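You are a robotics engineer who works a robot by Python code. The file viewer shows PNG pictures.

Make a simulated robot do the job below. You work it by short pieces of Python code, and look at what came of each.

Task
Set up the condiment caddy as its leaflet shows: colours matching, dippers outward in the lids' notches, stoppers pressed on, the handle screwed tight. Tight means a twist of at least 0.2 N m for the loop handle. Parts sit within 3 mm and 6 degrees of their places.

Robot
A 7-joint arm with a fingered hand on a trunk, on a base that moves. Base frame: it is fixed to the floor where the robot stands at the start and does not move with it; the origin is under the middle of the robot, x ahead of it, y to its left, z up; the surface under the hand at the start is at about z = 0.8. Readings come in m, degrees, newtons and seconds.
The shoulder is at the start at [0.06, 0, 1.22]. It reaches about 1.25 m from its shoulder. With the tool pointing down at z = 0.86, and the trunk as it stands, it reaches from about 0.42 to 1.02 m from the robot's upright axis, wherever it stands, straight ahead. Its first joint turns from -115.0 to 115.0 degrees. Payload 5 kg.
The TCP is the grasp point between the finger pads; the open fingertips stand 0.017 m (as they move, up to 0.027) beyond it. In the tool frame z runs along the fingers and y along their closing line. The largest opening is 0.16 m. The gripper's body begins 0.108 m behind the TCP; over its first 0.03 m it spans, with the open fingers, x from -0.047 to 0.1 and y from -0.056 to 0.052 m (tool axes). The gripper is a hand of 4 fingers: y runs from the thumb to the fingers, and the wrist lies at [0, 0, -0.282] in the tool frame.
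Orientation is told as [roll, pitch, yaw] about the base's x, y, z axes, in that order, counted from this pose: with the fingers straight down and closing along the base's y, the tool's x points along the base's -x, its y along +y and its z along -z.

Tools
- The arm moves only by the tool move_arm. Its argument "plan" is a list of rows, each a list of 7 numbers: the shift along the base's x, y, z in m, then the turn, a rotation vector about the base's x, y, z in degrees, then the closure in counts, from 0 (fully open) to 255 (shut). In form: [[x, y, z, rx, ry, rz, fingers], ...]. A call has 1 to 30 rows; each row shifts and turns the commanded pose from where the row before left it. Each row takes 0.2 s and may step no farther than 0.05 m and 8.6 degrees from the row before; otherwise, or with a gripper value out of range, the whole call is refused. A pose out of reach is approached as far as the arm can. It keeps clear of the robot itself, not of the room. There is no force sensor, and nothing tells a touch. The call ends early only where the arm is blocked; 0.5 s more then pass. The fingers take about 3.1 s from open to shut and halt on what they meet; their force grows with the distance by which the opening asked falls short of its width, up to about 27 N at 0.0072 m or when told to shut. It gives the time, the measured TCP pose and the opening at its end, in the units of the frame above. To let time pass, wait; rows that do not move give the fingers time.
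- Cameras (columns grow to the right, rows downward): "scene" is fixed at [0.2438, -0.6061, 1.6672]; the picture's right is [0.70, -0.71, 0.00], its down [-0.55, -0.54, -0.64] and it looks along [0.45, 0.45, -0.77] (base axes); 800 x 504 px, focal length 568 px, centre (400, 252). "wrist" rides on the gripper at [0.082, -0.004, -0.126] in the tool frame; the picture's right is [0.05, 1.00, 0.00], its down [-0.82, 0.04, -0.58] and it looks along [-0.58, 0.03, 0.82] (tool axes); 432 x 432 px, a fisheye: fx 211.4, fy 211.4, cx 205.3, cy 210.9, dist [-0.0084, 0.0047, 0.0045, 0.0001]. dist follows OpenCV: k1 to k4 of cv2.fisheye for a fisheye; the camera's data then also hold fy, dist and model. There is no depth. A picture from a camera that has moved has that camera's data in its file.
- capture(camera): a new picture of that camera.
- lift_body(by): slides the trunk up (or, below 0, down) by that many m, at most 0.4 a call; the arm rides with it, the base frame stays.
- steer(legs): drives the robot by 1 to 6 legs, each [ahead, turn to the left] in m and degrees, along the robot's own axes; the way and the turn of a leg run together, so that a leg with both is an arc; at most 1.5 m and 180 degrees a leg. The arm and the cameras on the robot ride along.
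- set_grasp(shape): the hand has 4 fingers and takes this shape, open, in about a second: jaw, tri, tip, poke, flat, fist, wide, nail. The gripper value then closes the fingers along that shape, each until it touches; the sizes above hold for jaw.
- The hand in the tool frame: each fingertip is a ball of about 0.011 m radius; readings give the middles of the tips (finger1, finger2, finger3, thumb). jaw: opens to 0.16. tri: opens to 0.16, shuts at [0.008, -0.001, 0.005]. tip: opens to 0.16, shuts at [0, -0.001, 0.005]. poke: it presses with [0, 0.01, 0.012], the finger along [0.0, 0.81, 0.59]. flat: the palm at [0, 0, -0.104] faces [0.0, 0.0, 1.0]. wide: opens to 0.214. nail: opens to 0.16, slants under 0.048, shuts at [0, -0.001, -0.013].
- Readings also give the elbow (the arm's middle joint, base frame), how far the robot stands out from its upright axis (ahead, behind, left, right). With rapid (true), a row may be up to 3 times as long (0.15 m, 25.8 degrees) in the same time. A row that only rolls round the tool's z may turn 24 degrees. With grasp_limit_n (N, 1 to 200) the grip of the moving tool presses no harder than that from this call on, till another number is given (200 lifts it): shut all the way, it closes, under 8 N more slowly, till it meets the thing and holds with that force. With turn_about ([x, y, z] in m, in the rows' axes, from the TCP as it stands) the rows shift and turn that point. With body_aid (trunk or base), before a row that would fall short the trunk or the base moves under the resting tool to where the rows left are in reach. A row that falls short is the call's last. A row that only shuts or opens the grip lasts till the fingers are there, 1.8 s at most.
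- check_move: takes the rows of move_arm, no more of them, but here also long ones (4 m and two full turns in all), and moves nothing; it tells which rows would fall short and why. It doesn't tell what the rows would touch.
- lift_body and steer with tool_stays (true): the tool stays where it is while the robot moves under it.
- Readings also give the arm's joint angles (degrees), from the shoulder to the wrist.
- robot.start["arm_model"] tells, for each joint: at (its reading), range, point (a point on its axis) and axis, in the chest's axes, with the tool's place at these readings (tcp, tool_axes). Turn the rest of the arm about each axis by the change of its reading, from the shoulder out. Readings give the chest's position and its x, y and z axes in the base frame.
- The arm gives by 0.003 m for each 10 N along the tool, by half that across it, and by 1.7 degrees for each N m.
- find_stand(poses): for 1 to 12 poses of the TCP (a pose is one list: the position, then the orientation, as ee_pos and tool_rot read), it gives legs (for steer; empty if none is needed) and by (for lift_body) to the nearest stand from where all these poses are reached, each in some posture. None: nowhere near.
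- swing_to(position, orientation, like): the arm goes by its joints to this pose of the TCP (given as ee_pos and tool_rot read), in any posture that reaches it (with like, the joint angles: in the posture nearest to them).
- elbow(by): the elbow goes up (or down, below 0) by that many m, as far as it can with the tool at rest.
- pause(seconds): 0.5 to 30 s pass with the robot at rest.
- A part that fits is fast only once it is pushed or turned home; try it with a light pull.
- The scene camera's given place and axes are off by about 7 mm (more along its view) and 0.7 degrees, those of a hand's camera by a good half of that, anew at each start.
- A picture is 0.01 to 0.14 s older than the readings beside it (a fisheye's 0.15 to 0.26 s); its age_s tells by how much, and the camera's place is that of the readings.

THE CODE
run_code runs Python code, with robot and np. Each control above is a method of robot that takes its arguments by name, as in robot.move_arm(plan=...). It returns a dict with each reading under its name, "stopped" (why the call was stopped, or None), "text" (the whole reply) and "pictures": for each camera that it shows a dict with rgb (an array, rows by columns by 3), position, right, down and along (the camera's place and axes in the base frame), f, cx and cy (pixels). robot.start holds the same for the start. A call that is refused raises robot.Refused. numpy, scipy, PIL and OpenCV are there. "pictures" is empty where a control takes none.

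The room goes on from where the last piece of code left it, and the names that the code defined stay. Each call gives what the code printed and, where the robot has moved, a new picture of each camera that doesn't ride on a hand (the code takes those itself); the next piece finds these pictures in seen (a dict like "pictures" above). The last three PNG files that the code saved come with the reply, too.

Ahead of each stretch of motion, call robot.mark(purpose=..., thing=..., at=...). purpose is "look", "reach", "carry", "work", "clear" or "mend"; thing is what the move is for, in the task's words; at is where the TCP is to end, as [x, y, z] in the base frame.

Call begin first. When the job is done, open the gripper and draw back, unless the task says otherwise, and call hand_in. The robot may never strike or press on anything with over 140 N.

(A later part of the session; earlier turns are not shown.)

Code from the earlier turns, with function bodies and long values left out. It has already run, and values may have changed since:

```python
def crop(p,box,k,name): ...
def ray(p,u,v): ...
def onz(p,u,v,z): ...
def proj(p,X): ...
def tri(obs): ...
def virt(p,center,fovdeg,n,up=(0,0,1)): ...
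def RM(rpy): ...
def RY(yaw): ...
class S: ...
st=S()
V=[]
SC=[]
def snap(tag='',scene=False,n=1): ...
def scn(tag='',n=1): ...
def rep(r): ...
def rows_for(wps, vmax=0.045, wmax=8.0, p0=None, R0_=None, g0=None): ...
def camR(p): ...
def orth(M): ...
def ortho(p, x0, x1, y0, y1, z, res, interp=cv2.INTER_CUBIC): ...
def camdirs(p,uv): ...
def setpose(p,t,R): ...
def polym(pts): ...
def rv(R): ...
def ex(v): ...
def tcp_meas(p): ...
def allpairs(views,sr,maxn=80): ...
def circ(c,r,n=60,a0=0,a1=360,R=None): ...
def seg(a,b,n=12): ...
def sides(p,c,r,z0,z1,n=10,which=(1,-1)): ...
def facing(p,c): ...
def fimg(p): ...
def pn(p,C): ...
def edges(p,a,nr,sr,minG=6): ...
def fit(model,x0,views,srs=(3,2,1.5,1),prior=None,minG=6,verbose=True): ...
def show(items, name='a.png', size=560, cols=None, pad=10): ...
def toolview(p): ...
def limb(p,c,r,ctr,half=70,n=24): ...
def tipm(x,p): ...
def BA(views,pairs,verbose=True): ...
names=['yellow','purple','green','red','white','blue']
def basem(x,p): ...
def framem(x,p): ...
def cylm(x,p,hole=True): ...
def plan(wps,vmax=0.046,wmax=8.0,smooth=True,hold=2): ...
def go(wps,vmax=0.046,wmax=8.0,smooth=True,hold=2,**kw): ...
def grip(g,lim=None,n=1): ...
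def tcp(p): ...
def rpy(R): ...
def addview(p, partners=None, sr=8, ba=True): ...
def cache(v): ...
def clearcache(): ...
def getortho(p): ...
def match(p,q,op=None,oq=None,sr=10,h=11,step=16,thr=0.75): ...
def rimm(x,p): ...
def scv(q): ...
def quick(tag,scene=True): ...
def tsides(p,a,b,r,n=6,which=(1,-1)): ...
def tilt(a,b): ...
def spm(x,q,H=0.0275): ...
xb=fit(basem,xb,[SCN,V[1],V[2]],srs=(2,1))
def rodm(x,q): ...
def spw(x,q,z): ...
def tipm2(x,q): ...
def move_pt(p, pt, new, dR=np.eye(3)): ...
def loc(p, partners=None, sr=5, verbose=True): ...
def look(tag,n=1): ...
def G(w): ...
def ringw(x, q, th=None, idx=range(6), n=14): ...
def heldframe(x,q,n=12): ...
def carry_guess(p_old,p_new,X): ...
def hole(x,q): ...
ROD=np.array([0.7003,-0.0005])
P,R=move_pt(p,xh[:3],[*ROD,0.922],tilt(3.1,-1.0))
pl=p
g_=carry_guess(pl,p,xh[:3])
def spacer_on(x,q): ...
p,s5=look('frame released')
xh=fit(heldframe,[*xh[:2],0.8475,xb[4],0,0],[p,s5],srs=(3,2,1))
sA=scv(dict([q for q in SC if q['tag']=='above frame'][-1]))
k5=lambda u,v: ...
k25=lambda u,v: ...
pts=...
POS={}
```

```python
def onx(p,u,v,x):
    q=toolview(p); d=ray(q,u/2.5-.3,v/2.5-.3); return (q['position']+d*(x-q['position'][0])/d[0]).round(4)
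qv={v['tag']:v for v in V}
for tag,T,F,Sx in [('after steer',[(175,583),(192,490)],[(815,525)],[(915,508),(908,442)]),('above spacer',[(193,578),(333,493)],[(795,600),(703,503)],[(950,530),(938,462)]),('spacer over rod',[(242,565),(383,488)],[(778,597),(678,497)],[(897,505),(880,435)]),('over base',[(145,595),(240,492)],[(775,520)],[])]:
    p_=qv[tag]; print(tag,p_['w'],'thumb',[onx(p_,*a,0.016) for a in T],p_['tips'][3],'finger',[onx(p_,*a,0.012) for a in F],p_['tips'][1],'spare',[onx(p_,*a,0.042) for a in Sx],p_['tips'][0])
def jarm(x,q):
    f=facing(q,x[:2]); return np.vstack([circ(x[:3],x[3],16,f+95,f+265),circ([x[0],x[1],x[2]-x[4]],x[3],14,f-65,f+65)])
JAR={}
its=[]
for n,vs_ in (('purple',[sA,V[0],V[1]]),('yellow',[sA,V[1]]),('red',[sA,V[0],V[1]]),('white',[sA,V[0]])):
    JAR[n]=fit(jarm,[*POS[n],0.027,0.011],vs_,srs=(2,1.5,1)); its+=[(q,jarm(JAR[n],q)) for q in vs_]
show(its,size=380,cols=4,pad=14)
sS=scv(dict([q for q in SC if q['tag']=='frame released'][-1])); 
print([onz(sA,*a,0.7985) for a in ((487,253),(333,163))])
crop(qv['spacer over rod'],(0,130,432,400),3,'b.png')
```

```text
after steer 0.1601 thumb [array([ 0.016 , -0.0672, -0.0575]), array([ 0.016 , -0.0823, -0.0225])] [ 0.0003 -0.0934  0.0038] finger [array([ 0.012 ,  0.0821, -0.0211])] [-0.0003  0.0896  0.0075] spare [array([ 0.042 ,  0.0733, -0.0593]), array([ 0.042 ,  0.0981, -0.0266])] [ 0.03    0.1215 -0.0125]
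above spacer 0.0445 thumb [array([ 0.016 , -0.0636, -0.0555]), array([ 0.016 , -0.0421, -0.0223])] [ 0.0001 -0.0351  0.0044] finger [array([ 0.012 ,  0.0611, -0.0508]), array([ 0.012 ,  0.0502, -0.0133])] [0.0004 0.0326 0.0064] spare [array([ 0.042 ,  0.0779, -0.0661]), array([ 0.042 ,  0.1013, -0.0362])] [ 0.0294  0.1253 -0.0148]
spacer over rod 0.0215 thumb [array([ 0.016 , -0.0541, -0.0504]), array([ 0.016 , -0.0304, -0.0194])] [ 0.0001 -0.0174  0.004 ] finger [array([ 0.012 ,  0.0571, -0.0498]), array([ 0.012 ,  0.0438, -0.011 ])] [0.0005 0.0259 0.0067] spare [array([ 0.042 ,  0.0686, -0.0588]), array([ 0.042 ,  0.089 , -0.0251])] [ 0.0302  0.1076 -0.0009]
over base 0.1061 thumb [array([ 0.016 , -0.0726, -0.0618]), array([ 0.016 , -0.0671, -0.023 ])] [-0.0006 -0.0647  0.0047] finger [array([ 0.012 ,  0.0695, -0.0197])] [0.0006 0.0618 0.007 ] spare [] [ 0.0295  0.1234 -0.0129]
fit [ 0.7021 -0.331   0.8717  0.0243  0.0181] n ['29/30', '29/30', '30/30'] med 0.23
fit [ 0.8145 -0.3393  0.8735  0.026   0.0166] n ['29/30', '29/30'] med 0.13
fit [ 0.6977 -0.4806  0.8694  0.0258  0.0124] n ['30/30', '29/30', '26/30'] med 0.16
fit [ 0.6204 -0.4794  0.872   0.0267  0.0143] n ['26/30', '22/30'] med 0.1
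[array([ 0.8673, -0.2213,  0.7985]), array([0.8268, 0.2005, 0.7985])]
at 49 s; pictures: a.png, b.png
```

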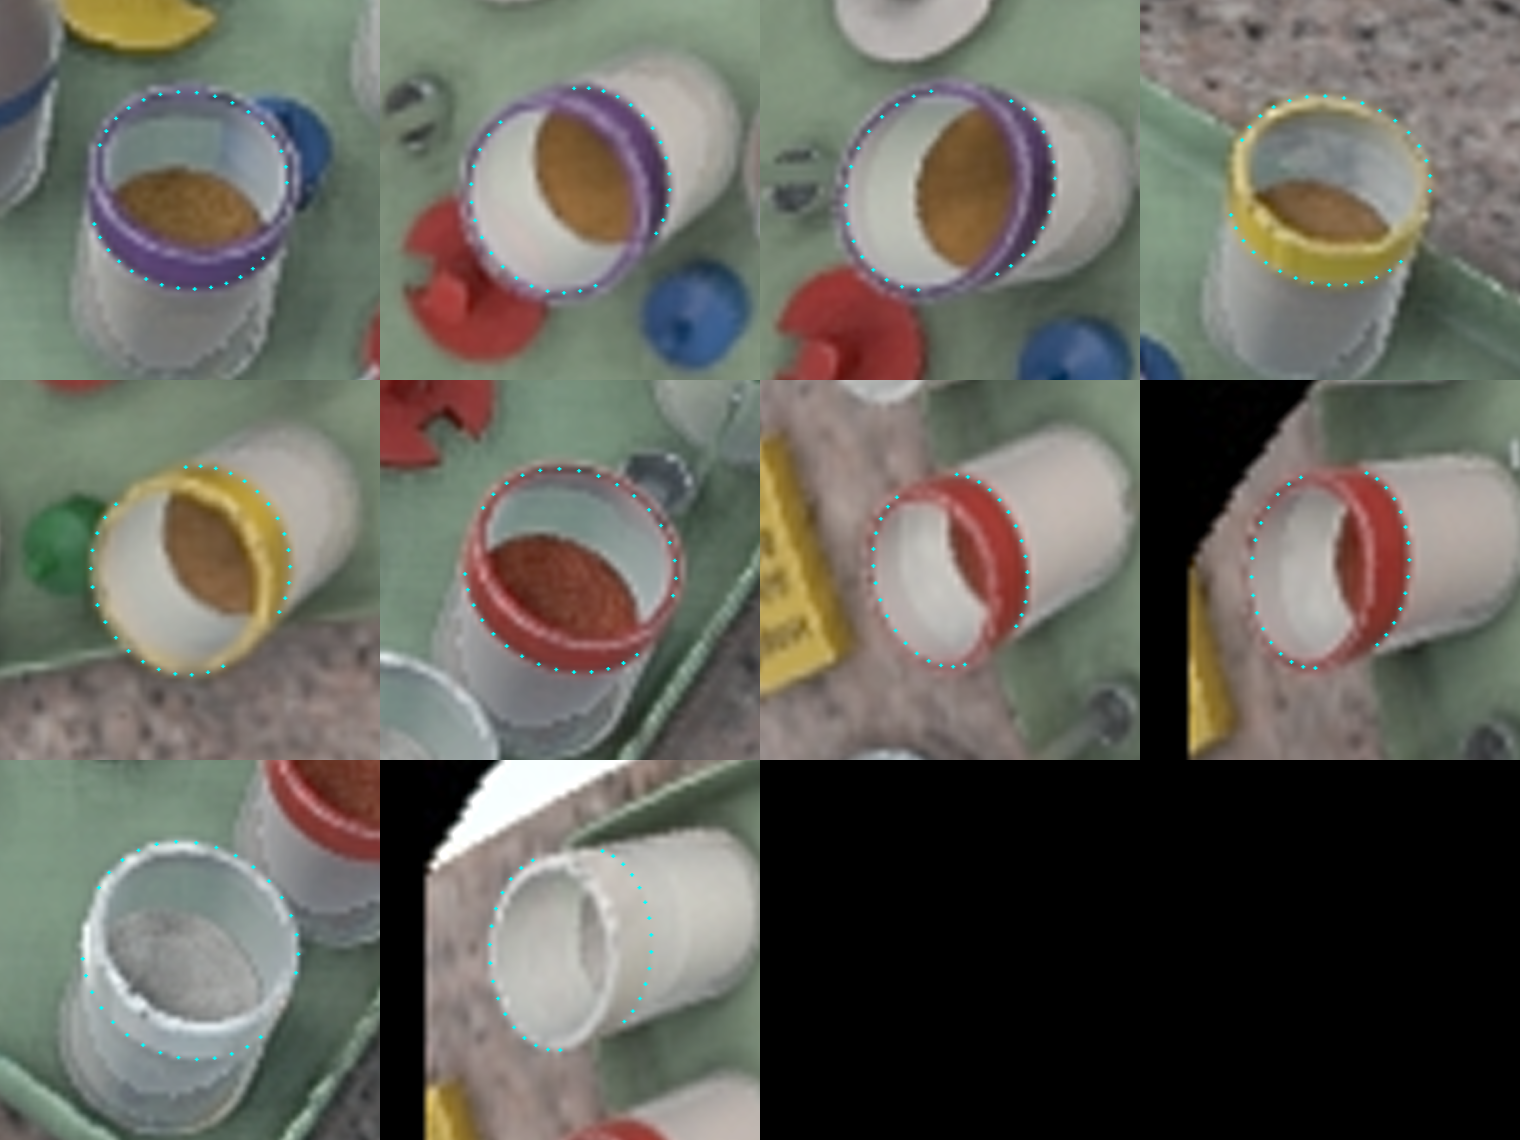

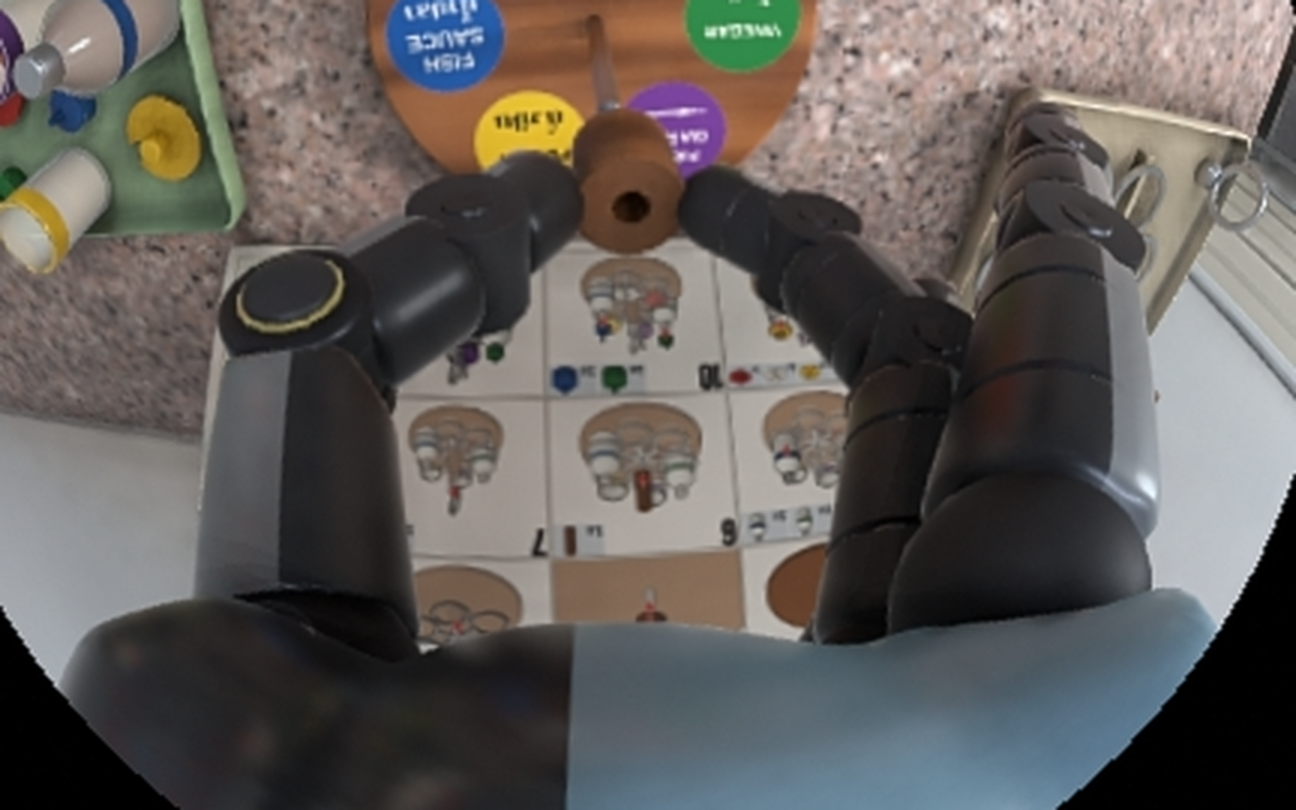

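```python
dp={'A':([k5(235,515),k25(272,150),None],[k5(215,628),k25(315,143),None]),'B':([k5(361,566),k25(214,187),k25(217,25)],[k5(323,643),k25(272,181),k25(276,45)]),
'C':([k5(689,535),None,k25(124,185)],[k5(686,645),k25(180,314),k25(167,184)]),'D':([k5(1048,540),None,k25(56,326)],[k5(982,610),k25(137,411),k25(116,297)])}
DIP={}
for n,(a,b) in dp.items():
    ta=tri([(q,*u) for q,u in zip((sA,V[0],V[1]),a) if u]); tb=tri([(q,*u) for q,u in zip((sA,V[0],V[1]),b) if u]); DIP[n]=(ta[0],tb[0]); print(n,ta,tb[0],np.degrees(np.arctan2(*(ta[0]-tb[0])[1::-1])))
POS['stop green']=onz(sA,*k5(935,372),0.8258); print(POS['stop green'])
WS=[0.0,0.02,0.045,0.106,0.16]
TH=np.array([[-.051,-.048,-.025,-.019,-.013,.004],[-.057,-.051,-.033,-.020,-.0215,.004],[-.064,-.055,-.042,-.022,-.035,.004],[-.073,-.062,-.067,-.023,-.065,.005],[-.067,-.058,-.082,-.0225,-.093,.004]])
FI=np.array([[.049,-.047,.031,-.010,.011,.006],[.054,-.049,.040,-.011,.021,.0067],[.061,-.051,.050,-.013,.033,.006],[.066,-.056,.0695,-.020,.063,.007],[.065,-.056,.082,-.021,.09,.0075]])
def chain(x,base,j,rs,rj):
    P=np.array([[x,*base],[x,*j[0:2]],[x,*j[2:4]],[x,*j[4:6]]]); out=[]
    for k in range(3):
        for t in np.linspace(0,1,7): out.append([*(P[k]+(P[k+1]-P[k])*t),rs[k]])
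    out+=[[*P[1],rj[0]],[*P[2],rj[1]]]; return out
def hand(w,shape='tip',creep=True):
    th=[np.interp(w,WS,TH[:,k]) for k in range(6)]; fi=[np.interp(w,WS,FI[:,k]) for k in range(6)]
    H={'thumb':chain(0,(-.035,-.115),th,(.016,.014,.012),(.019,.017)),'finger':chain(0,(.04,-.11),fi,(.013,.012,.0105),(.016,.014)),'spare':[]}
    for x in (-.03,.03):
        if shape=='jaw': H['spare']+=chain(x,(.04,-.11),fi,(.013,.012,.0105),(.016,.014))
        else:
            H['spare']+=chain(x,(.04,-.11),[.076,-.063,.10,-.032,.124,-.013],(.013,.012,.0105),(.016,.014))
            if creep: H['spare']+=chain(x,(.04,-.11),[.068,-.058,.084,-.023,.095,.004],(.013,.012,.0105),(.016,.014))
    H['body']=[[x,y,z,.012] for x in np.arange(-.036,.092,.012) for y in np.arange(-.045,.046,.015) for z in(-.116,-.14,-.16)]
    return {k:np.array(v) for k,v in H.items()}
LB=np.array([0.8673,-0.2213,0.7985]); Lt=np.array([0.8268,0.2005,0.7985])-LB; LW=np.linalg.norm(Lt); Lt/=LW; Lh=np.array([Lt[1],-Lt[0],0]); Lu=Lh*np.sin(np.radians(27))+np.array([0,0,np.cos(np.radians(27))]); Ln=np.cross(Lt,Lu)
def clear(P,R,w,obs,skip=(),shape='tip',creep=True,H=None):
    best=(1,'')
    for part,A in (H or hand(w,shape,creep)).items():
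        X=P+A[:,:3]@R.T; r=A[:,3]
        for n,cyls in obs.items():
            if n in skip: continue
            for (cx,cy,cr,top) in cyls:
                a=np.hypot(X[:,0]-cx,X[:,1]-cy)-cr; b=X[:,2]-top
                d=(np.where((a>0)&(b>0),np.hypot(a,b),np.maximum(a,b))-r).min()
                if d<best[0]: best=(d,part+'-'+n)
        D=X-LB; u=D@Lt; v=D@Lu; d=(np.sqrt((D@Ln)**2+(u-np.clip(u,0,LW))**2+(v-np.clip(v,0,0.31))**2)-r).min()
        if d<best[0]: best=(d,part+'-leaflet')
    return best
def jarobs(c,top): return [(c[0],c[1],0.0265,top)]
def botobs(c,top): return [(c[0],c[1],0.027,top-0.04),(c[0],c[1],0.02,top-0.024),(c[0],c[1],0.0105,top)]
OBS={}
for n in JAR: OBS[n]=jarobs(JAR[n],0.871)
for n in('bluebot','greenbot'): OBS[n]=botobs(POS[n],0.9045)
for n in POS:
    if n.startswith('lid'): OBS[n]=[(*POS[n][:2],0.029,0.812),(*POS[n][:2],0.008,0.826)]
    if n.startswith('stop'): OBS[n]=[(*POS[n][:2],0.015,0.826)]
for n,(a,b) in DIP.items(): OBS['dip'+n]=[(*a[:2],0.005,a[2]),(*b[:2],0.012,0.815)]
OBS['rod']=[(*ROD,0.004,0.941)]; OBS['frame']=[(*ROD,0.108,0.849)]
ANG={n:-20.2+60*k for k,n in enumerate(names)}
def place(n): return ROD+0.0732*np.array([np.cos(np.radians(ANG[n])),np.sin(np.radians(ANG[n]))])
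def scan(P,w,obs,skip=(),shape='tip',yaws=range(-260,81,10),roll=1,creep=True):
    H=hand(w,shape,creep); return {y:clear(np.array(P),RM([roll,0,y]),w,obs,skip,H=H) for y in yaws}
O=dict(OBS)
for n in ('purple','yellow','white','red'):
    a=scan([*JAR[n][:2],0.867],0.066,O,(n,)); b=scan([*place(n),0.881],0.064,O,(n,))
    print(n); print('  '+' | '.join(f'{y}: {a[y][0]*1e3:.0f}/{b[y][0]*1e3:.0f}' for y in a))
    O[n]=jarobs(place(n),0.885)
```

```text
A (array([ 0.5872, -0.2939,  0.8778]), [array([ 0.3, -0.1]), array([ 0.2, -0.3])]) [ 0.5785 -0.2934  0.8123] -3.096781606324647
B (array([ 0.6025, -0.3331,  0.874 ]), [array([-0.6,  0. ]), array([ 0.1, -0.1]), array([-0.6,  0.6])]) [ 0.6008 -0.3236  0.8118] -79.75449401430012
C (array([ 0.686 , -0.4011,  0.8733]), [array([-0.1,  0. ]), array([-0. ,  0.1])]) [ 0.6868 -0.4105  0.811 ] 94.67188883746779
D (array([ 0.767 , -0.4843,  0.8723]), [array([ 0.4, -0.2]), array([ 0.1, -0.4])]) [ 0.7649 -0.4738  0.8122] -78.35738472828848
[ 0.8259 -0.4103  0.8258]
purple
  -260: -0/-13 | -250: -13/-14 | -240: 3/-4 | -230: 12/-8 | -220: 9/-3 | -210: 6/-15 | -200: -1/-12 | -190: -6/0 | -180: -8/13 | -170: -7/15 | -160: -3/15 | -150: 3/15 | -140: 11/15 | -130: -1/13 | -120: -17/4 | -110: -17/-2 | -100: -12/-4 | -90: -9/-3 | -80: -17/-3 | -70: -17/-4 | -60: -4/-10 | -50: 13/-18 | -40: 4/-9 | -30: -6/2 | -20: -13/14 | -10: -11/15 | 0: -11/15 | 10: -10/15 | 20: -13/15 | 30: -10/15 | 40: 0/15 | 50: 4/15 | 60: -5/15 | 70: -9/15 | 80: -5/13
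yellow
  -260: 4/-12 | -250: 11/0 | -240: 13/13 | -230: 3/15 | -220: 15/15 | -210: 5/9 | -200: -9/2 | -190: -10/-5 | -180: 1/-10 | -170: -10/-12 | -160: -9/-10 | -150: 5/-5 | -140: 20/2 | -130: 26/2 | -120: 24/-10 | -110: 24/-18 | -100: 24/-9 | -90: 25/-8 | -80: 27/-8 | -70: 30/-9 | -60: 24/-7 | -50: 15/-2 | -40: 25/7 | -30: 20/2 | -20: 16/-7 | -10: 28/-12 | 0: 26/-10 | 10: 26/-11 | 20: 17/-10 | 30: -3/-12 | 40: -9/-13 | 50: -2/-14 | 60: -7/-4 | 70: -9/-8 | 80: 4/-3
white
  -260: -6/14 | -250: -1/2 | -240: 6/-10 | -230: 13/-18 | -220: 21/-9 | -210: 29/2 | -200: 37/14 | -190: 43/15 | -180: 50/15 | -170: 44/15 | -160: 34/15 | -150: 23/15 | -140: 12/15 | -130: -0/15 | -120: -10/14 | -110: -14/-1 | -100: -12/-10 | -90: -9/-6 | -80: -12/-13 | -70: -14/-14 | -60: -10/-9 | -50: -2/-8 | -40: 14/-3 | -30: -2/-15 | -20: -11/-12 | -10: 6/0 | 0: 12/13 | 10: 18/15 | 20: 7/15 | 30: 16/15 | 40: 19/15 | 50: 12/15 | 60: 4/15 | 70: -2/15 | 80: -7/15
red
  -260: 7/14 | -250: 13/15 | -240: 20/15 | -230: 28/15 | -220: 37/13 | -210: 32/2 | -200: 24/-7 | -190: 17/-12 | -180: 13/-10 | -170: 12/-11 | -160: 14/-10 | -150: 19/-12 | -140: 26/-13 | -130: 14/-14 | -120: -3/-4 | -110: -10/-8 | -100: -18/-10 | -90: -6/-15 | -80: -10/-12 | -70: -17/-6 | -60: -10/-9 | -50: 2/-0 | -40: 19/15 | -30: 16/9 | -20: 6/2 | -10: -0/-5 | 0: 6/-10 | 10: 8/-12 | 20: 3/-10 | 30: 0/-5 | 40: 9/2 | 50: 20/2 | 60: 16/-10 | 70: 9/-18 | 80: 5/-9
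at 49 s; pictures: none, as the robot has not moved
```

```python
import itertools
Y=list(range(-180,76,5)); memo={}
def state(done):
    O=dict(OBS)
    for n in done: O[n]=jarobs(place(n),0.885) if n in JAR else botobs(place(n),0.918)
    return O
def sc2(n,done):
    k=(n,frozenset(done))
    if k not in memo:
        O=state(done); near=lambda c:{m:v for m,v in O.items() if np.hypot(v[0][0]-c[0],v[0][1]-c[1])<0.19 and m!='frame' and not m.startswith(('lid','stop'))}
        if n in JAR: a=scan([*JAR[n][:2],0.867],0.066,near(JAR[n]),(n,),yaws=Y); b=scan([*place(n),0.881],0.064,near(place(n)),(n,),yaws=Y)
        else: a=scan([*POS[n][:2],0.902],0.036,near(POS[n]),(n,),yaws=Y); b=scan([*place(n),0.916],0.034,near(place(n)),(n,),yaws=Y)
        memo[k]=(np.array([a[y][0] for y in Y]),np.array([b[y][0] for y in Y]))
    return memo[k]
ANG['bluebot']=ANG['blue']; ANG['greenbot']=ANG['green']
Ya=np.array(Y); res=[]
for order in itertools.permutations(JAR):
  for bo in (('bluebot','greenbot'),('greenbot','bluebot')):
    seq=list(order)+list(bo); cost=np.abs(Ya-10)*1.0; back=[]; cl=[]
    for i,n in enumerate(seq):
        for c in sc2(n,seq[:i]):
            M=cost[None,:]+np.abs(Ya[:,None]-Ya[None,:]); back.append(M.argmin(1)); cost=M.min(1)+np.maximum(0,0.014-c)**2*4e6; cl.append(c)
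    k=cost.argmin(); tot=cost[k]; path=[]
    for b,c in zip(back[::-1],cl[::-1]): path.append((int(Ya[k]),round(c[k]*1e3))); k=b[k]
    res.append((tot,seq,path[::-1]))
for r in sorted(res,key=lambda r:r[0])[:6]: print(r)
```

```text
(np.float64(165.3244605033184), ['yellow', 'white', 'red', 'purple', 'bluebot', 'greenbot'], [(5, 39), (5, 31), (5, 20), (5, 19), (-40, 19), (-50, 25), (-50, 15), (55, 14), (55, 60), (55, 18), (55, 29), (55, 21)])
(np.float64(165.3244605033184), ['yellow', 'white', 'red', 'purple', 'greenbot', 'bluebot'], [(5, 39), (5, 31), (5, 20), (5, 19), (-40, 19), (-50, 25), (-50, 15), (55, 14), (55, 29), (55, 21), (55, 60), (55, 18)])
(np.float64(165.3244605033184), ['white', 'yellow', 'red', 'purple', 'bluebot', 'greenbot'], [(5, 20), (5, 19), (-30, 20), (-30, 19), (-40, 19), (-50, 25), (-50, 15), (55, 14), (55, 60), (55, 18), (55, 29), (55, 21)])
(np.float64(165.3244605033184), ['white', 'yellow', 'red', 'purple', 'greenbot', 'bluebot'], [(5, 20), (5, 19), (-30, 20), (-30, 19), (-40, 19), (-50, 25), (-50, 15), (55, 14), (55, 29), (55, 21), (55, 60), (55, 18)])
(np.float64(170.41224216312662), ['yellow', 'red', 'purple', 'white', 'bluebot', 'greenbot'], [(-30, 20), (-30, 19), (-40, 19), (-50, 25), (-50, 15), (60, 14), (60, 71), (60, 14), (60, 52), (60, 18), (60, 27), (60, 20)])
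(np.float64(170.41224216312662), ['yellow', 'red', 'purple', 'white', 'greenbot', 'bluebot'], [(-30, 20), (-30, 19), (-40, 19), (-50, 25), (-50, 15), (60, 14), (60, 71), (60, 14), (60, 27), (60, 20), (60, 52), (60, 18)])
at 49 s; pictures: none, as the robot has not moved
```

```python
def pathcheck(wps,skip=(),held=None,shape='tip',**kw):
    rows,*_=plan(wps,**kw); p=st.p.copy(); R=st.R.copy(); best=(1,'',None)
    for r in rows:
        for f in (0.5,0.5):
            p=p+np.array(r[:3])*f; R=ex(np.radians(r[3:6])*f)@R
            H=hand(0.16*(1-r[6]/255) if r[6]<254 else st.last['grip_width'],shape)
            if held is not None: H['held']=held
            O={m:v for m,v in OBS.items() if np.hypot(v[0][0]-p[0],v[0][1]-p[1])<0.25}
            d=clear(p,R,0,O,skip,H=H)
            if d[0]<best[0]: best=(round(d[0],4),d[1],p.round(3))
    print('min clearance',best); return best[0]
def sgo(wps,skip=(),held=None,minc=0.004,shape='tip',**kw):
    assert pathcheck(wps,skip,held,shape)>minc
    return go(wps,**kw)
robot.mark(purpose='reach',thing='yellow jar',at=[*JAR['yellow'][:2],0.867])
c=JAR['yellow']
sgo([(st.p+[0,0,0.135],None,None,0.04),([c[0]-0.01,c[1]+0.03,0.965],RM([1.5,0,5]),G(0.068)),([c[0],c[1],0.925],None,None,0.03)],skip=('frame',))
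p,s5=look('above yellow',2); print(p['tips'])
def rimm(x,q,n=30): return circ(x[:3],x[3],n)
crop(p,(0,0,432,432),2.5,'b.png')
show([(p,jarm(JAR['yellow'],p)),(s5,heldframe(xh,s5,6))],size=700,pad=25)
```

```text
min clearance (np.float64(0.0171), 'body-rod', array([0.7  , 0.002, 0.854]))
t 52.2 ee [0.8149, -0.3412, 0.9243] [1.5, -0.2, 5.0] w 0.0674 err mm [ 0.4 -1.9 -0.7] stopped None
loc n 494 med 0.05 vs reading mm [-0.4 -1.1  0.4] [ 0.14  0.16 -0.03] tcp [ 0.8143 -0.3424  0.9244] vs cmd [-0.2 -3.2 -0.6] [ 0.13 -0.02  0.03]
[[ 0.03    0.1254 -0.0144]
 [ 0.0002  0.0444  0.0053]
 [-0.0297  0.122  -0.0124]
 [ 0.0001 -0.0472  0.0039]]
at 52 s; pictures: scene, b.png, a.png
```

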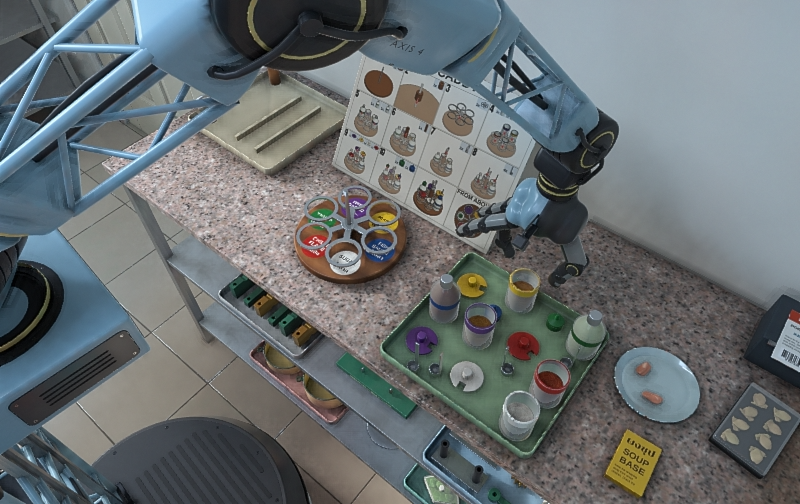

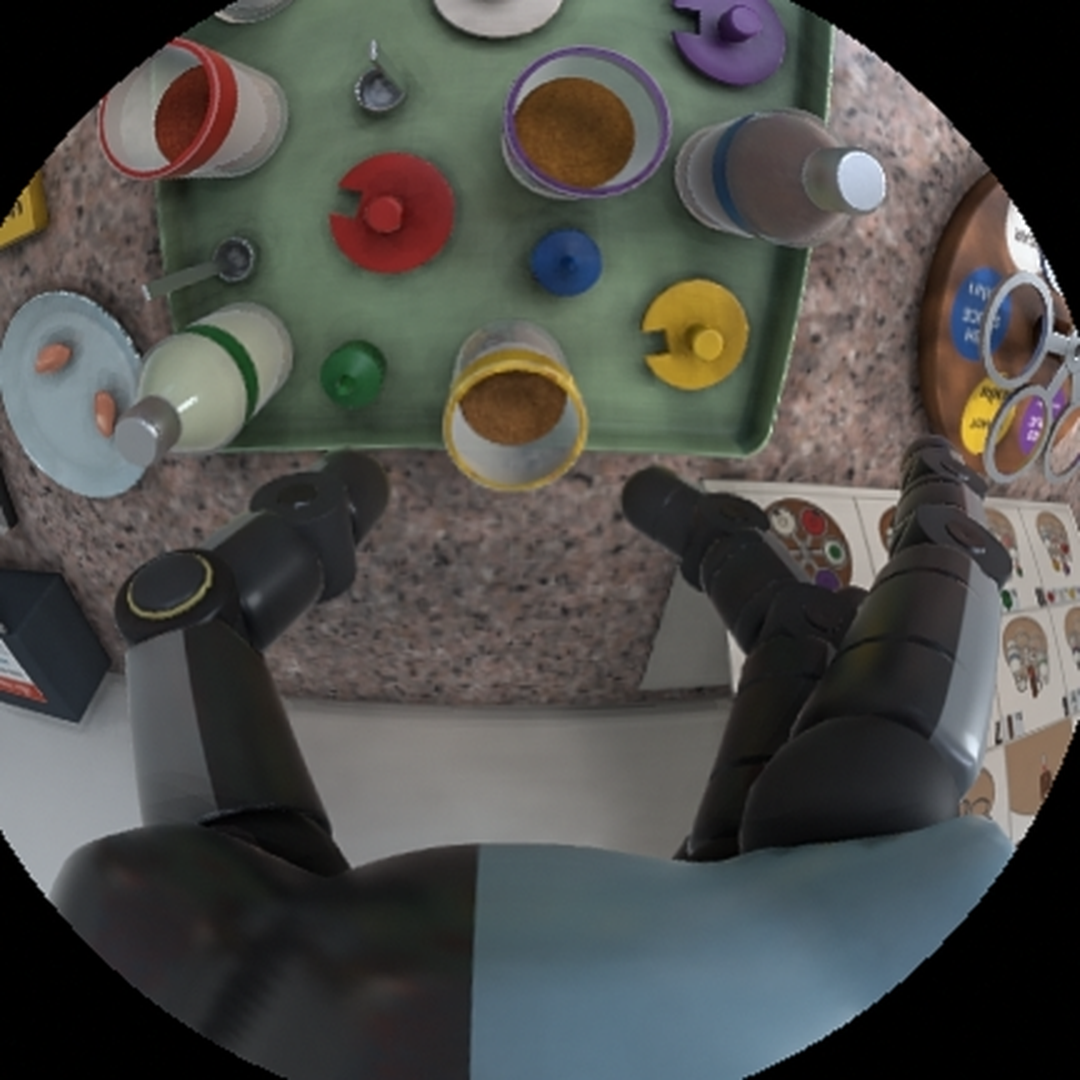

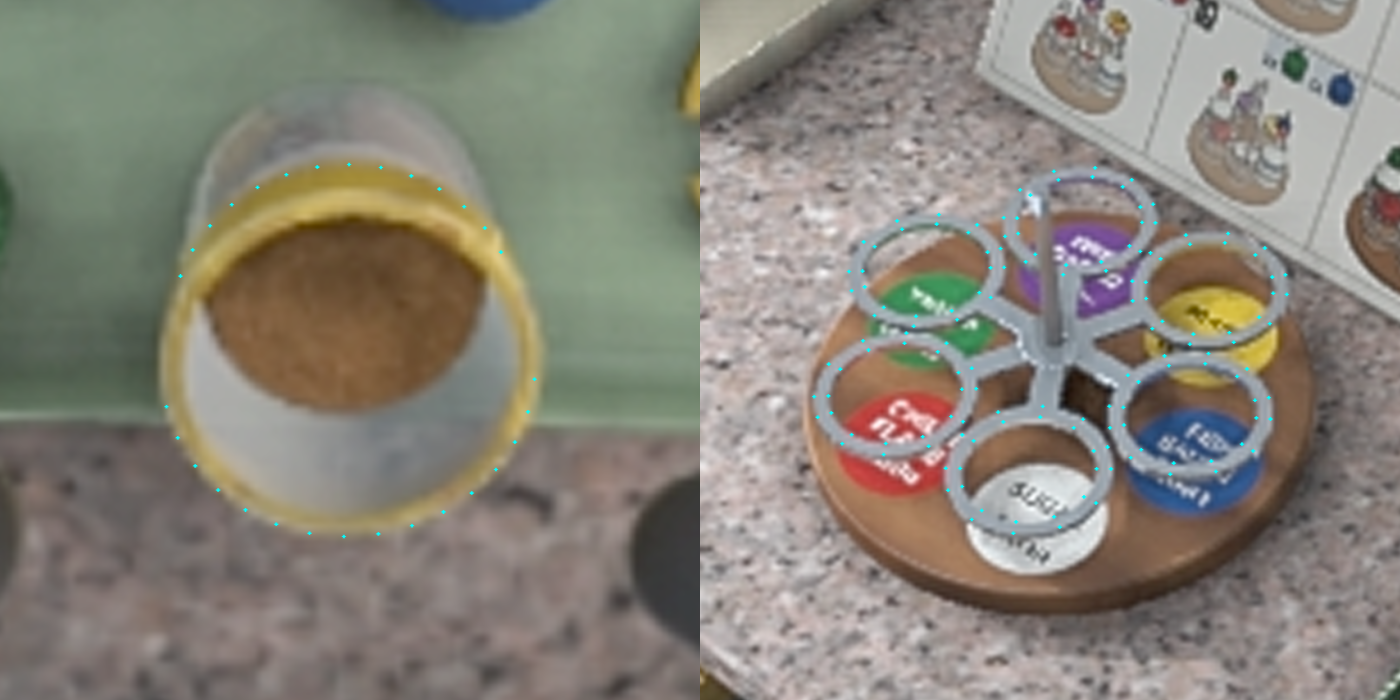

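```python
pY=p
def jarfull(x,q,n=16):
    # cx,cy,ztop,r band,band h,r body,height
    f=facing(q,x[:2]); c=np.array(x[:3])
    return np.vstack([circ(c,x[3],n,f+100,f+260),circ(c-[0,0,x[4]],x[3],n,f-55,f+55),circ(c-[0,0,x[6]],x[5],n,f-60,f+60),sides(q,c,x[5],c[2]-x[6]+0.008,c[2]-0.035,6)])
its=[]
for n,vs_ in (('yellow',[sA,V[1],p]),('red',[sA,V[0],V[1],p])):
    x=fit(jarfull,[*JAR[n][:2],0.872,0.0262,0.014,0.026,0.068],vs_,srs=(2,1.5,1)); JAR[n]=x; its+=[(q,jarfull(x,q)) for q in vs_]
show(its,size=380,cols=4,pad=6)
```

```text
fit [ 0.8144 -0.3392  0.873   0.0264  0.0154  0.0266  0.0675] n ['53/60', '59/60', '53/60'] med 0.16
fit [ 0.6978 -0.4807  0.8684  0.0269  0.0102  0.0266  0.0631] n ['57/60', '59/60', '56/60', '51/60'] med 0.15
at 52 s; pictures: a.png
```

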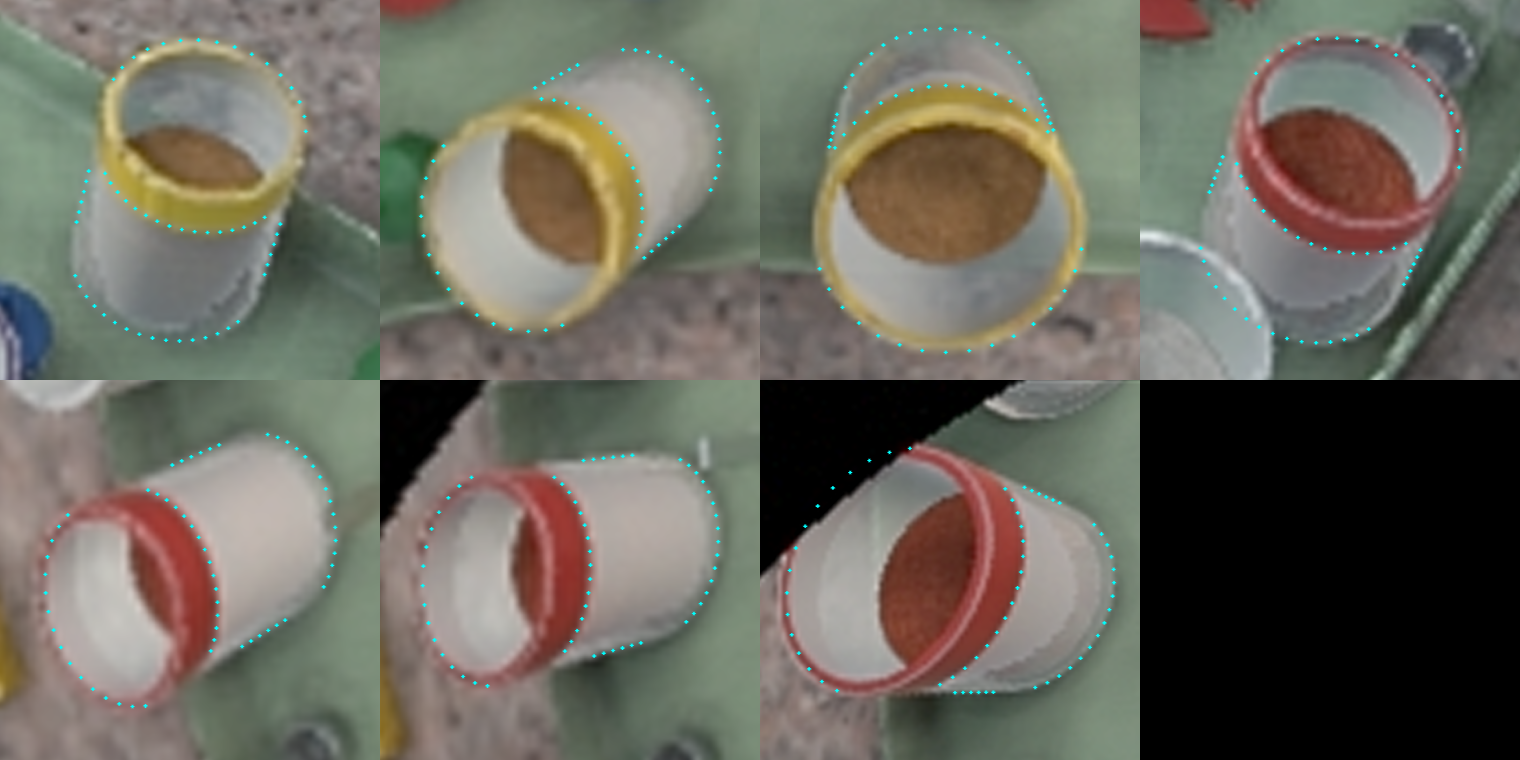

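```python
def heldjar(x,q,n=16,H=0.068,r=0.0265):
    R=tilt(x[3],x[4]); c=np.array(x[:3]); f=facing(q,c); ax=R[:,2]
    if q.get('model'):
        return np.vstack([circ(c,r,n,f+120,f+240,R),circ(c-ax*0.0152,r,n,f-50,f+50,R),circ(c-ax*H,r,n,f-60,f+60,R)])
    return np.vstack([circ(c-ax*0.0152,r,8,f-50,f+30,R),circ(c-ax*H,r,n,f-70,f+70,R),tsides(q,c-ax*(H-0.004),c-ax*0.035,r,8)])
c=JAR['yellow']; P=np.array([c[0]+0.0003,c[1]+0.0015,0.8665])
go([(P+[0,0,0.012],None,None,0.03),(P,None,None,0.008)],hold=1)
p0,_=look('at yellow')
grip(255,12)
p,s5=look('yellow gripped')
xj=fit(heldjar,[c[0],c[1],0.873,0,0],[p],srs=(3,2,1),prior=[1,1,0.001,2,2])
show([(p0,heldjar([*c[:2],0.873,0,0],p0)),(p,heldjar(xj,p))],size=640,pad=25)
```

```text
t 54.0 ee [0.813, -0.3368, 0.8662] [1.5, -0.2, 5.0] w 0.0674 err mm [-1.7  0.9 -0.3] stopped None
loc n 374 med 0.05 vs reading mm [-0.2 -2.2 -0.2] [ 0.03 -0.01  0.  ] tcp [ 0.814  -0.3398  0.8658] vs cmd [-0.7 -2.1 -0.7] [-0.   -0.18  0.  ]
t 55.7 ee [0.813, -0.3368, 0.8658] [1.5, -0.2, 5.0] w 0.0469 err mm [-1.7  0.9 -0.7] stopped None
[[0.0306, 0.1123, -0.0055], [0.0009, 0.0346, 0.0067], [-0.0302, 0.1097, -0.0024], [0.0004, -0.0362, 0.0039]]
loc n 321 med 0.05 vs reading mm [-0.1 -2.3 -0.5] [ 0.05 -0.    0.02] tcp [ 0.8141 -0.3399  0.8651] vs cmd [-0.6 -2.2 -1.4] [ 0.   -0.17  0.02]
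fit [ 0.8143 -0.3404  0.8728  0.198  -0.5456] n ['48/48'] med 0.11
at 56 s; pictures: scene, a.png
```

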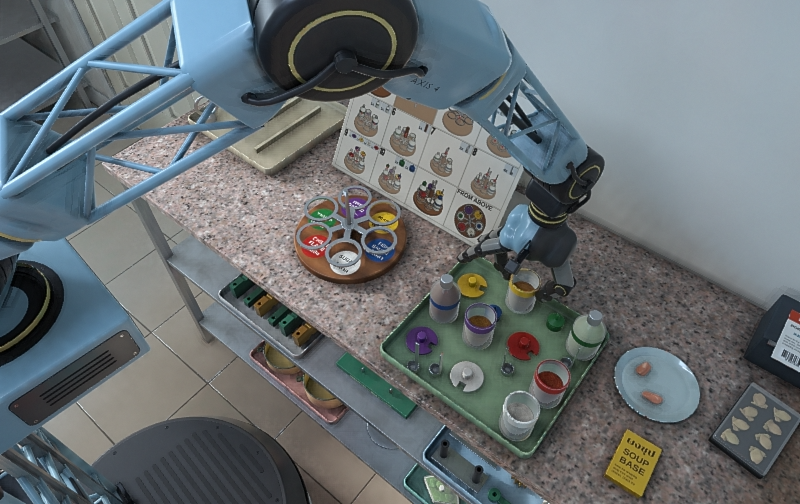

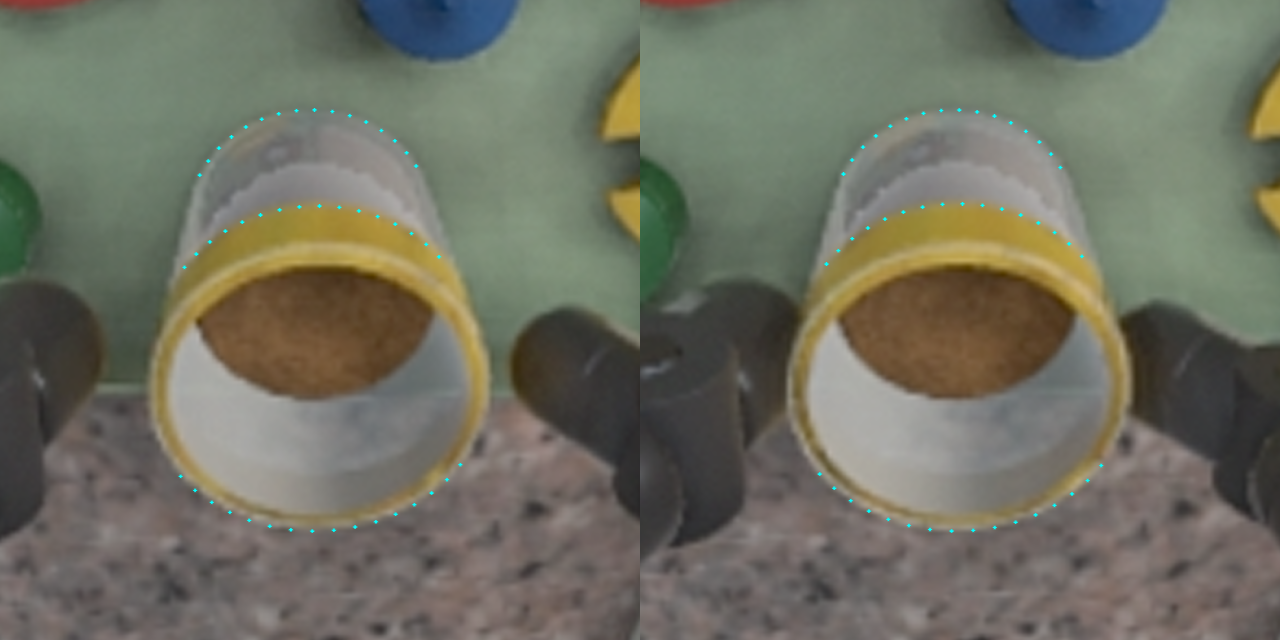

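```python
HJ=np.array([[0.02*np.cos(a),0.02*np.sin(a),z,0.0068] for a in np.arange(0,6.28,0.5) for z in (0.0,0.02,0.04,0.056)])
def intool(p,X): t,R=tcp(p); return R.T@(np.asarray(X)-t)
def fromtool(p,X): t,R=tcp(p); return t+R@np.asarray(X)
n='yellow'; jt=intool(p,xj[:3]); print(jt)
robot.mark(purpose='carry',thing='yellow jar',at=[*place(n),0.88])
Rp=st.R; P=np.array([*place(n),0.859+0.069])-Rp@jt+[0.0005,0,0.001]
del OBS[n]
sgo([(st.p+[0,0,0.02],None,None,0.012),(st.p+[-0.003,0.005,0.075],None,None,0.03),(P+[0.003,-0.03,0.015],None,None,0.04),(P,None,None,0.015)],held=HJ,skip=())
p,s5=look('yellow over ring',2)
xj=fit(heldjar,[*fromtool(p,jt),0,0],[p,s5],srs=(3,2,1),prior=[1,1,0.002,3,3])
def framefit(vs,x0,idx=range(6)):
    return fit(lambda x,q:ringw([x[0],x[1],x[2],0.073,x[3],0.0284,0.0344,0.0,x[4],x[5]],q,idx=idx,n=10),x0,vs,srs=(2,1.5,1),prior=[.001,.001,.001,3,1,1])
xh=framefit([p,s5],xh)
show([(p,np.vstack([heldjar(xj,p),heldframe(xh,p,5)])),(s5,np.vstack([heldjar(xj,s5),heldframe(xh,s5,5)]))],size=760)
print('bottom',xj[:3]-tilt(*xj[3:])[:,2]*0.069,place(n))
```

```text
[-0.0002 -0.0004 -0.0077]
min clearance (np.float64(0.009), 'held-frame', array([ 0.769, -0.025,  0.921]))
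t 59.7 ee [0.7691, -0.0265, 0.9216] [1.7, 0.0, 4.9] w 0.0469 err mm [-0.1 -1.3  0.3] stopped None
loc n 738 med 0.04 vs reading mm [-0.4  0.1 -0. ] [-0.    0.01 -0.03] tcp [ 0.7683 -0.0264  0.9211] vs cmd [-0.9 -1.2 -0.2] [ 0.19  0.07 -0.07]
fit [ 0.7685 -0.0269  0.9293  0.4787  0.0305] n ['45/48', '30/40'] med 0.16
fit [  0.7003  -0.0004   0.8486 -20.5532   0.1188   0.1567] n ['216/240', '212/240'] med 0.19
bottom [ 0.7684 -0.0264  0.8603] [ 0.769  -0.0258]
at 60 s; pictures: scene, a.png
```

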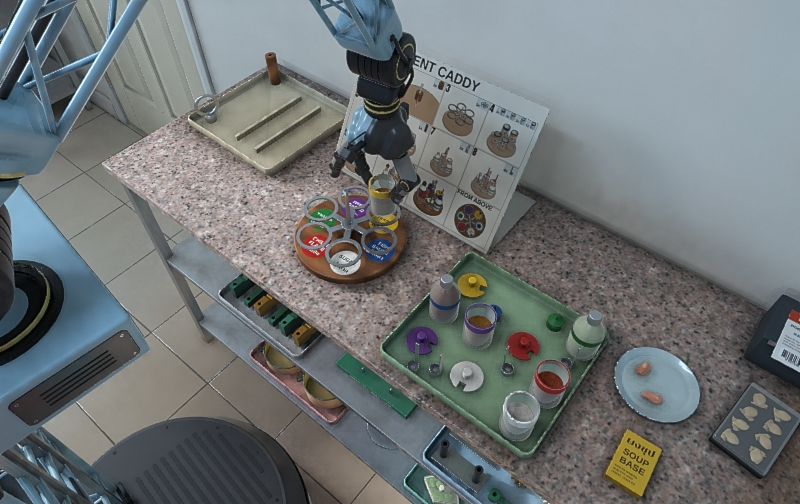

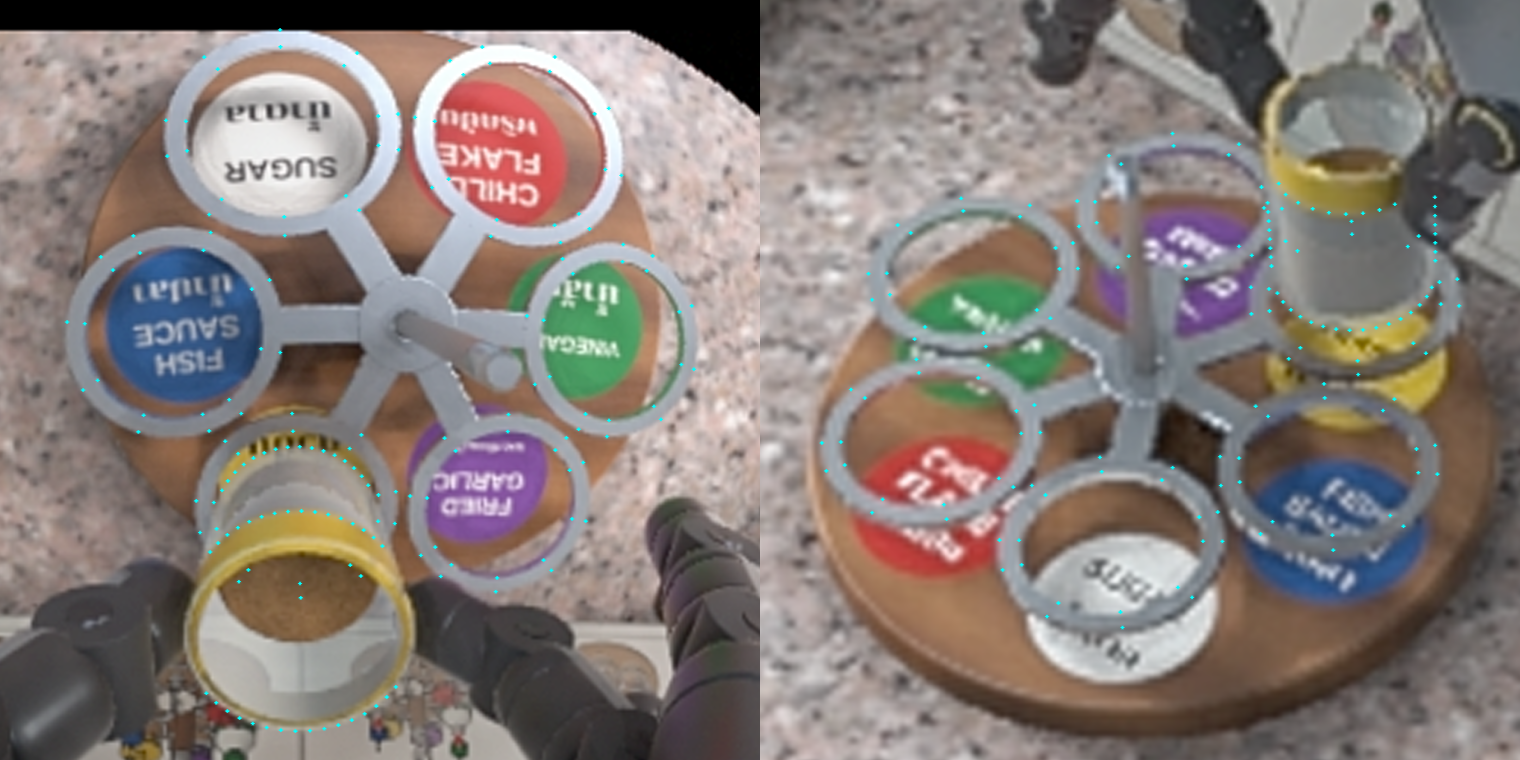

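```python
def ringc(n):
    k=names.index(n.replace('bot','')); a=np.radians(xh[3]+60*k); return xh[:2]+0.073*np.array([np.cos(a),np.sin(a)])
def setdown(n,p,bot,dz,dR=np.eye(3)):
    tg=(ringc(n)*2+place(n))/3
    P,R=move_pt(p,bot,[*tg,bot[2]-0.006],dR); Pz=P.copy(); Pz[2]=st.p[2]+dz
    go([(P,R,None,0.004),(P-[0,0,0.012],R,None,0.006),(Pz+[0,0,0.006],R,None,0.012),(Pz,R,None,0.003)],hold=1)
bot=xj[:3]-tilt(*xj[3:])[:,2]*0.069
setdown(n,p,bot,0.8790-tcp(p)[0][2],tilt(-0.3,0))
p,s5=look('yellow down')
xj=fit(heldjar,[*fromtool(p,jt),0,0],[p],srs=(3,2,1),prior=[1,1,0.002,3,3]); print(fromtool(p,jt))
xh=framefit([p,s5],xh)
show([(p,np.vstack([heldjar(xj,p),heldframe(xh,p,5)])),(s5,np.vstack([heldjar(xj,s5),heldframe(xh,s5,5)]))],size=600)
```

```text
t 62.0 ee [0.7689, -0.0246, 0.8792] [1.3, -0.3, 4.9] w 0.0469 err mm [-0.7 -0.1  0. ] stopped None
loc n 428 med 0.04 vs reading mm [-0.9 -0.8 -0. ] [ 0.06  0.09 -0.  ] tcp [ 0.7685 -0.0254  0.879 ] vs cmd [-1.1 -0.9 -0.1] [ 0.18 -0.2  -0.06]
fit [ 0.7695 -0.0249  0.8851 -4.3902 -0.1367] n ['40/48'] med 0.14
[ 0.7688 -0.0259  0.8868]
fit [  0.7003  -0.0004   0.8486 -20.4813   0.0174   0.1552] n ['178/240', '209/240'] med 0.15
at 62 s; pictures: scene, a.png
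```

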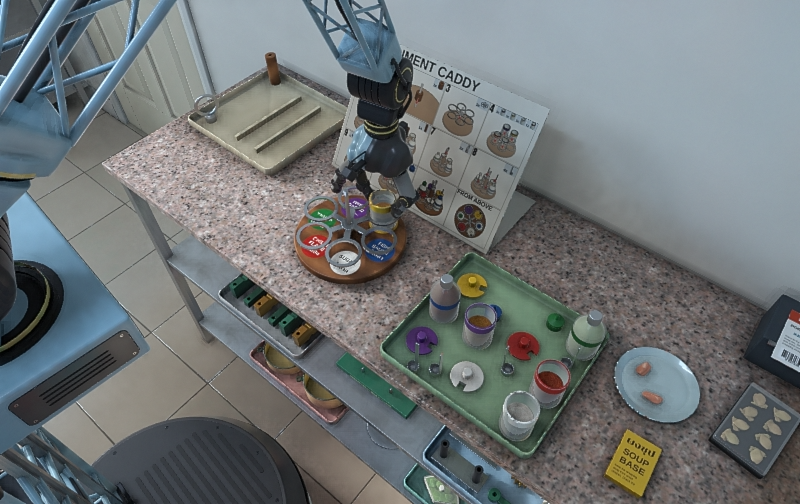

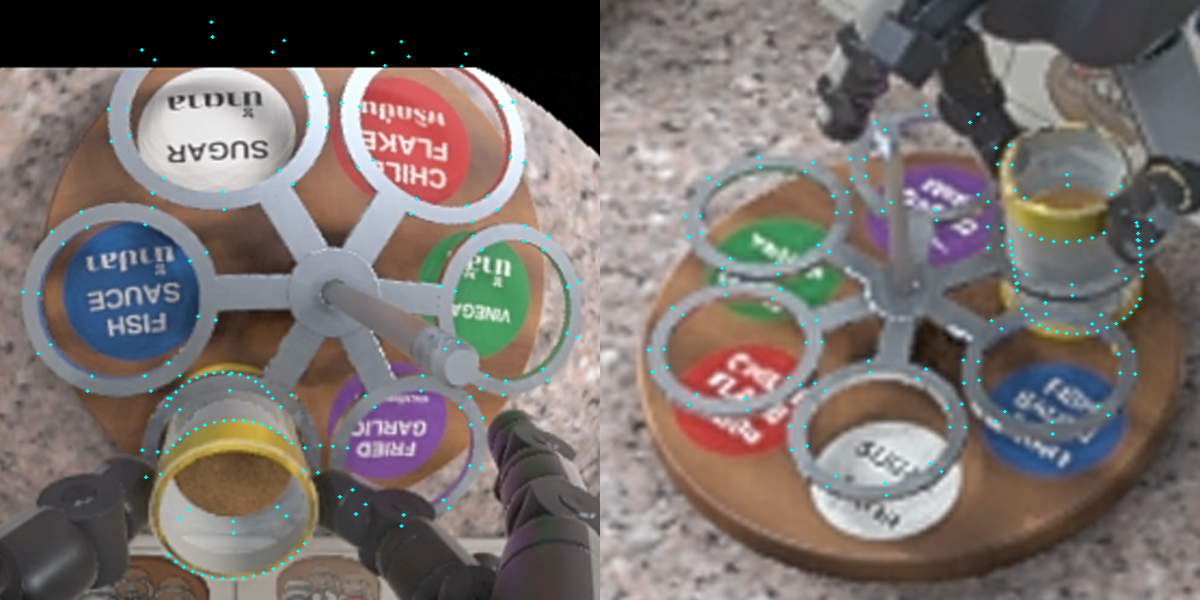

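```python
robot.mark(purpose='clear',thing='yellow jar',at=[*place('yellow'),0.96])
grip(G(0.068)); pr,sr_=look('yellow released')
OBS['yellow']=jarobs(place('yellow'),0.886)
n='white'; c=JAR[n]
robot.mark(purpose='reach',thing='white jar',at=[c[0],c[1],0.867])
sgo([(st.p+[0,0,0.085],None,None,0.04),([c[0]+0.01,c[1]+0.04,0.95],RM([1.5,0,5]),None),([c[0],c[1]+0.002,0.925],None,None,0.025)])
p,s5=look('above white',2); pW=p
def jartop(x,q,z=0.873,n=16):
    f=facing(q,x[:2]); return np.vstack([circ([x[0],x[1],z],0.0265,2*n,f+80,f+280),circ([x[0],x[1],z-0.068],0.0265,n,f-60,f+60)])
x=fit(jartop,c[:2],[p,sA],srs=(3,2,1)); x=fit(jartop,x,[p],srs=(2,1)); JAR[n]=np.r_[x,0.873]
def placedjar(x,q,n=16):
    f=facing(q,x[:2]); return np.vstack([circ([x[0],x[1],x[2]],0.0265,n,f+110,f+250),circ([x[0],x[1],x[2]-0.0152],0.0265,n,f-60,f+60)])
xy=fit(placedjar,[*place('yellow'),0.887],[pr,s5],srs=(2,1))
crop(p,(0,0,432,432),2.5,'b.png')
show([(p,jartop(x,p)),(s5,placedjar(xy,s5))],size=500,pad=20)
```

```text
t 63.7 ee [0.7685, -0.0253, 0.8795] [1.0, 0.1, 4.9] w 0.0675 err mm [-1.1 -0.8  0.3] stopped None
[[0.0299, 0.1248, -0.0147], [0.0006, 0.0433, 0.0061], [-0.0308, 0.1237, -0.0135], [0.0003, -0.046, 0.0041]]
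loc n 437 med 0.05 vs reading mm [-0.2 -0.6 -1. ] [0.05 0.04 0.02] tcp [ 0.7686 -0.0256  0.8776] vs cmd [-1.  -1.1 -1.6] [-0.17  0.1  -0.05]
min clearance (np.float64(0.0065), 'thumb-yellow', array([ 0.77 , -0.024,  0.886]))
t 67.7 ee [0.6213, -0.4787, 0.9247] [1.5, 0.1, 5.0] w 0.0675 err mm [ 0.9 -1.3 -0.3] stopped None
loc n 188 med 0.06 vs reading mm [-0.3 -1.3 -0.2] [0.02 0.08 0.09] tcp [ 0.6205 -0.4792  0.9244] vs cmd [ 0.  -1.8 -0.6] [0.03 0.13 0.08]
fit [ 0.6203 -0.4793] n ['46/48', '48/48'] med 0.16
fit [ 0.6204 -0.4791] n ['47/48'] med 0.22
fit [ 0.7687 -0.0255  0.8875] n ['23/32', '24/32'] med 0.17
at 68 s; pictures: scene, b.png, a.png
```

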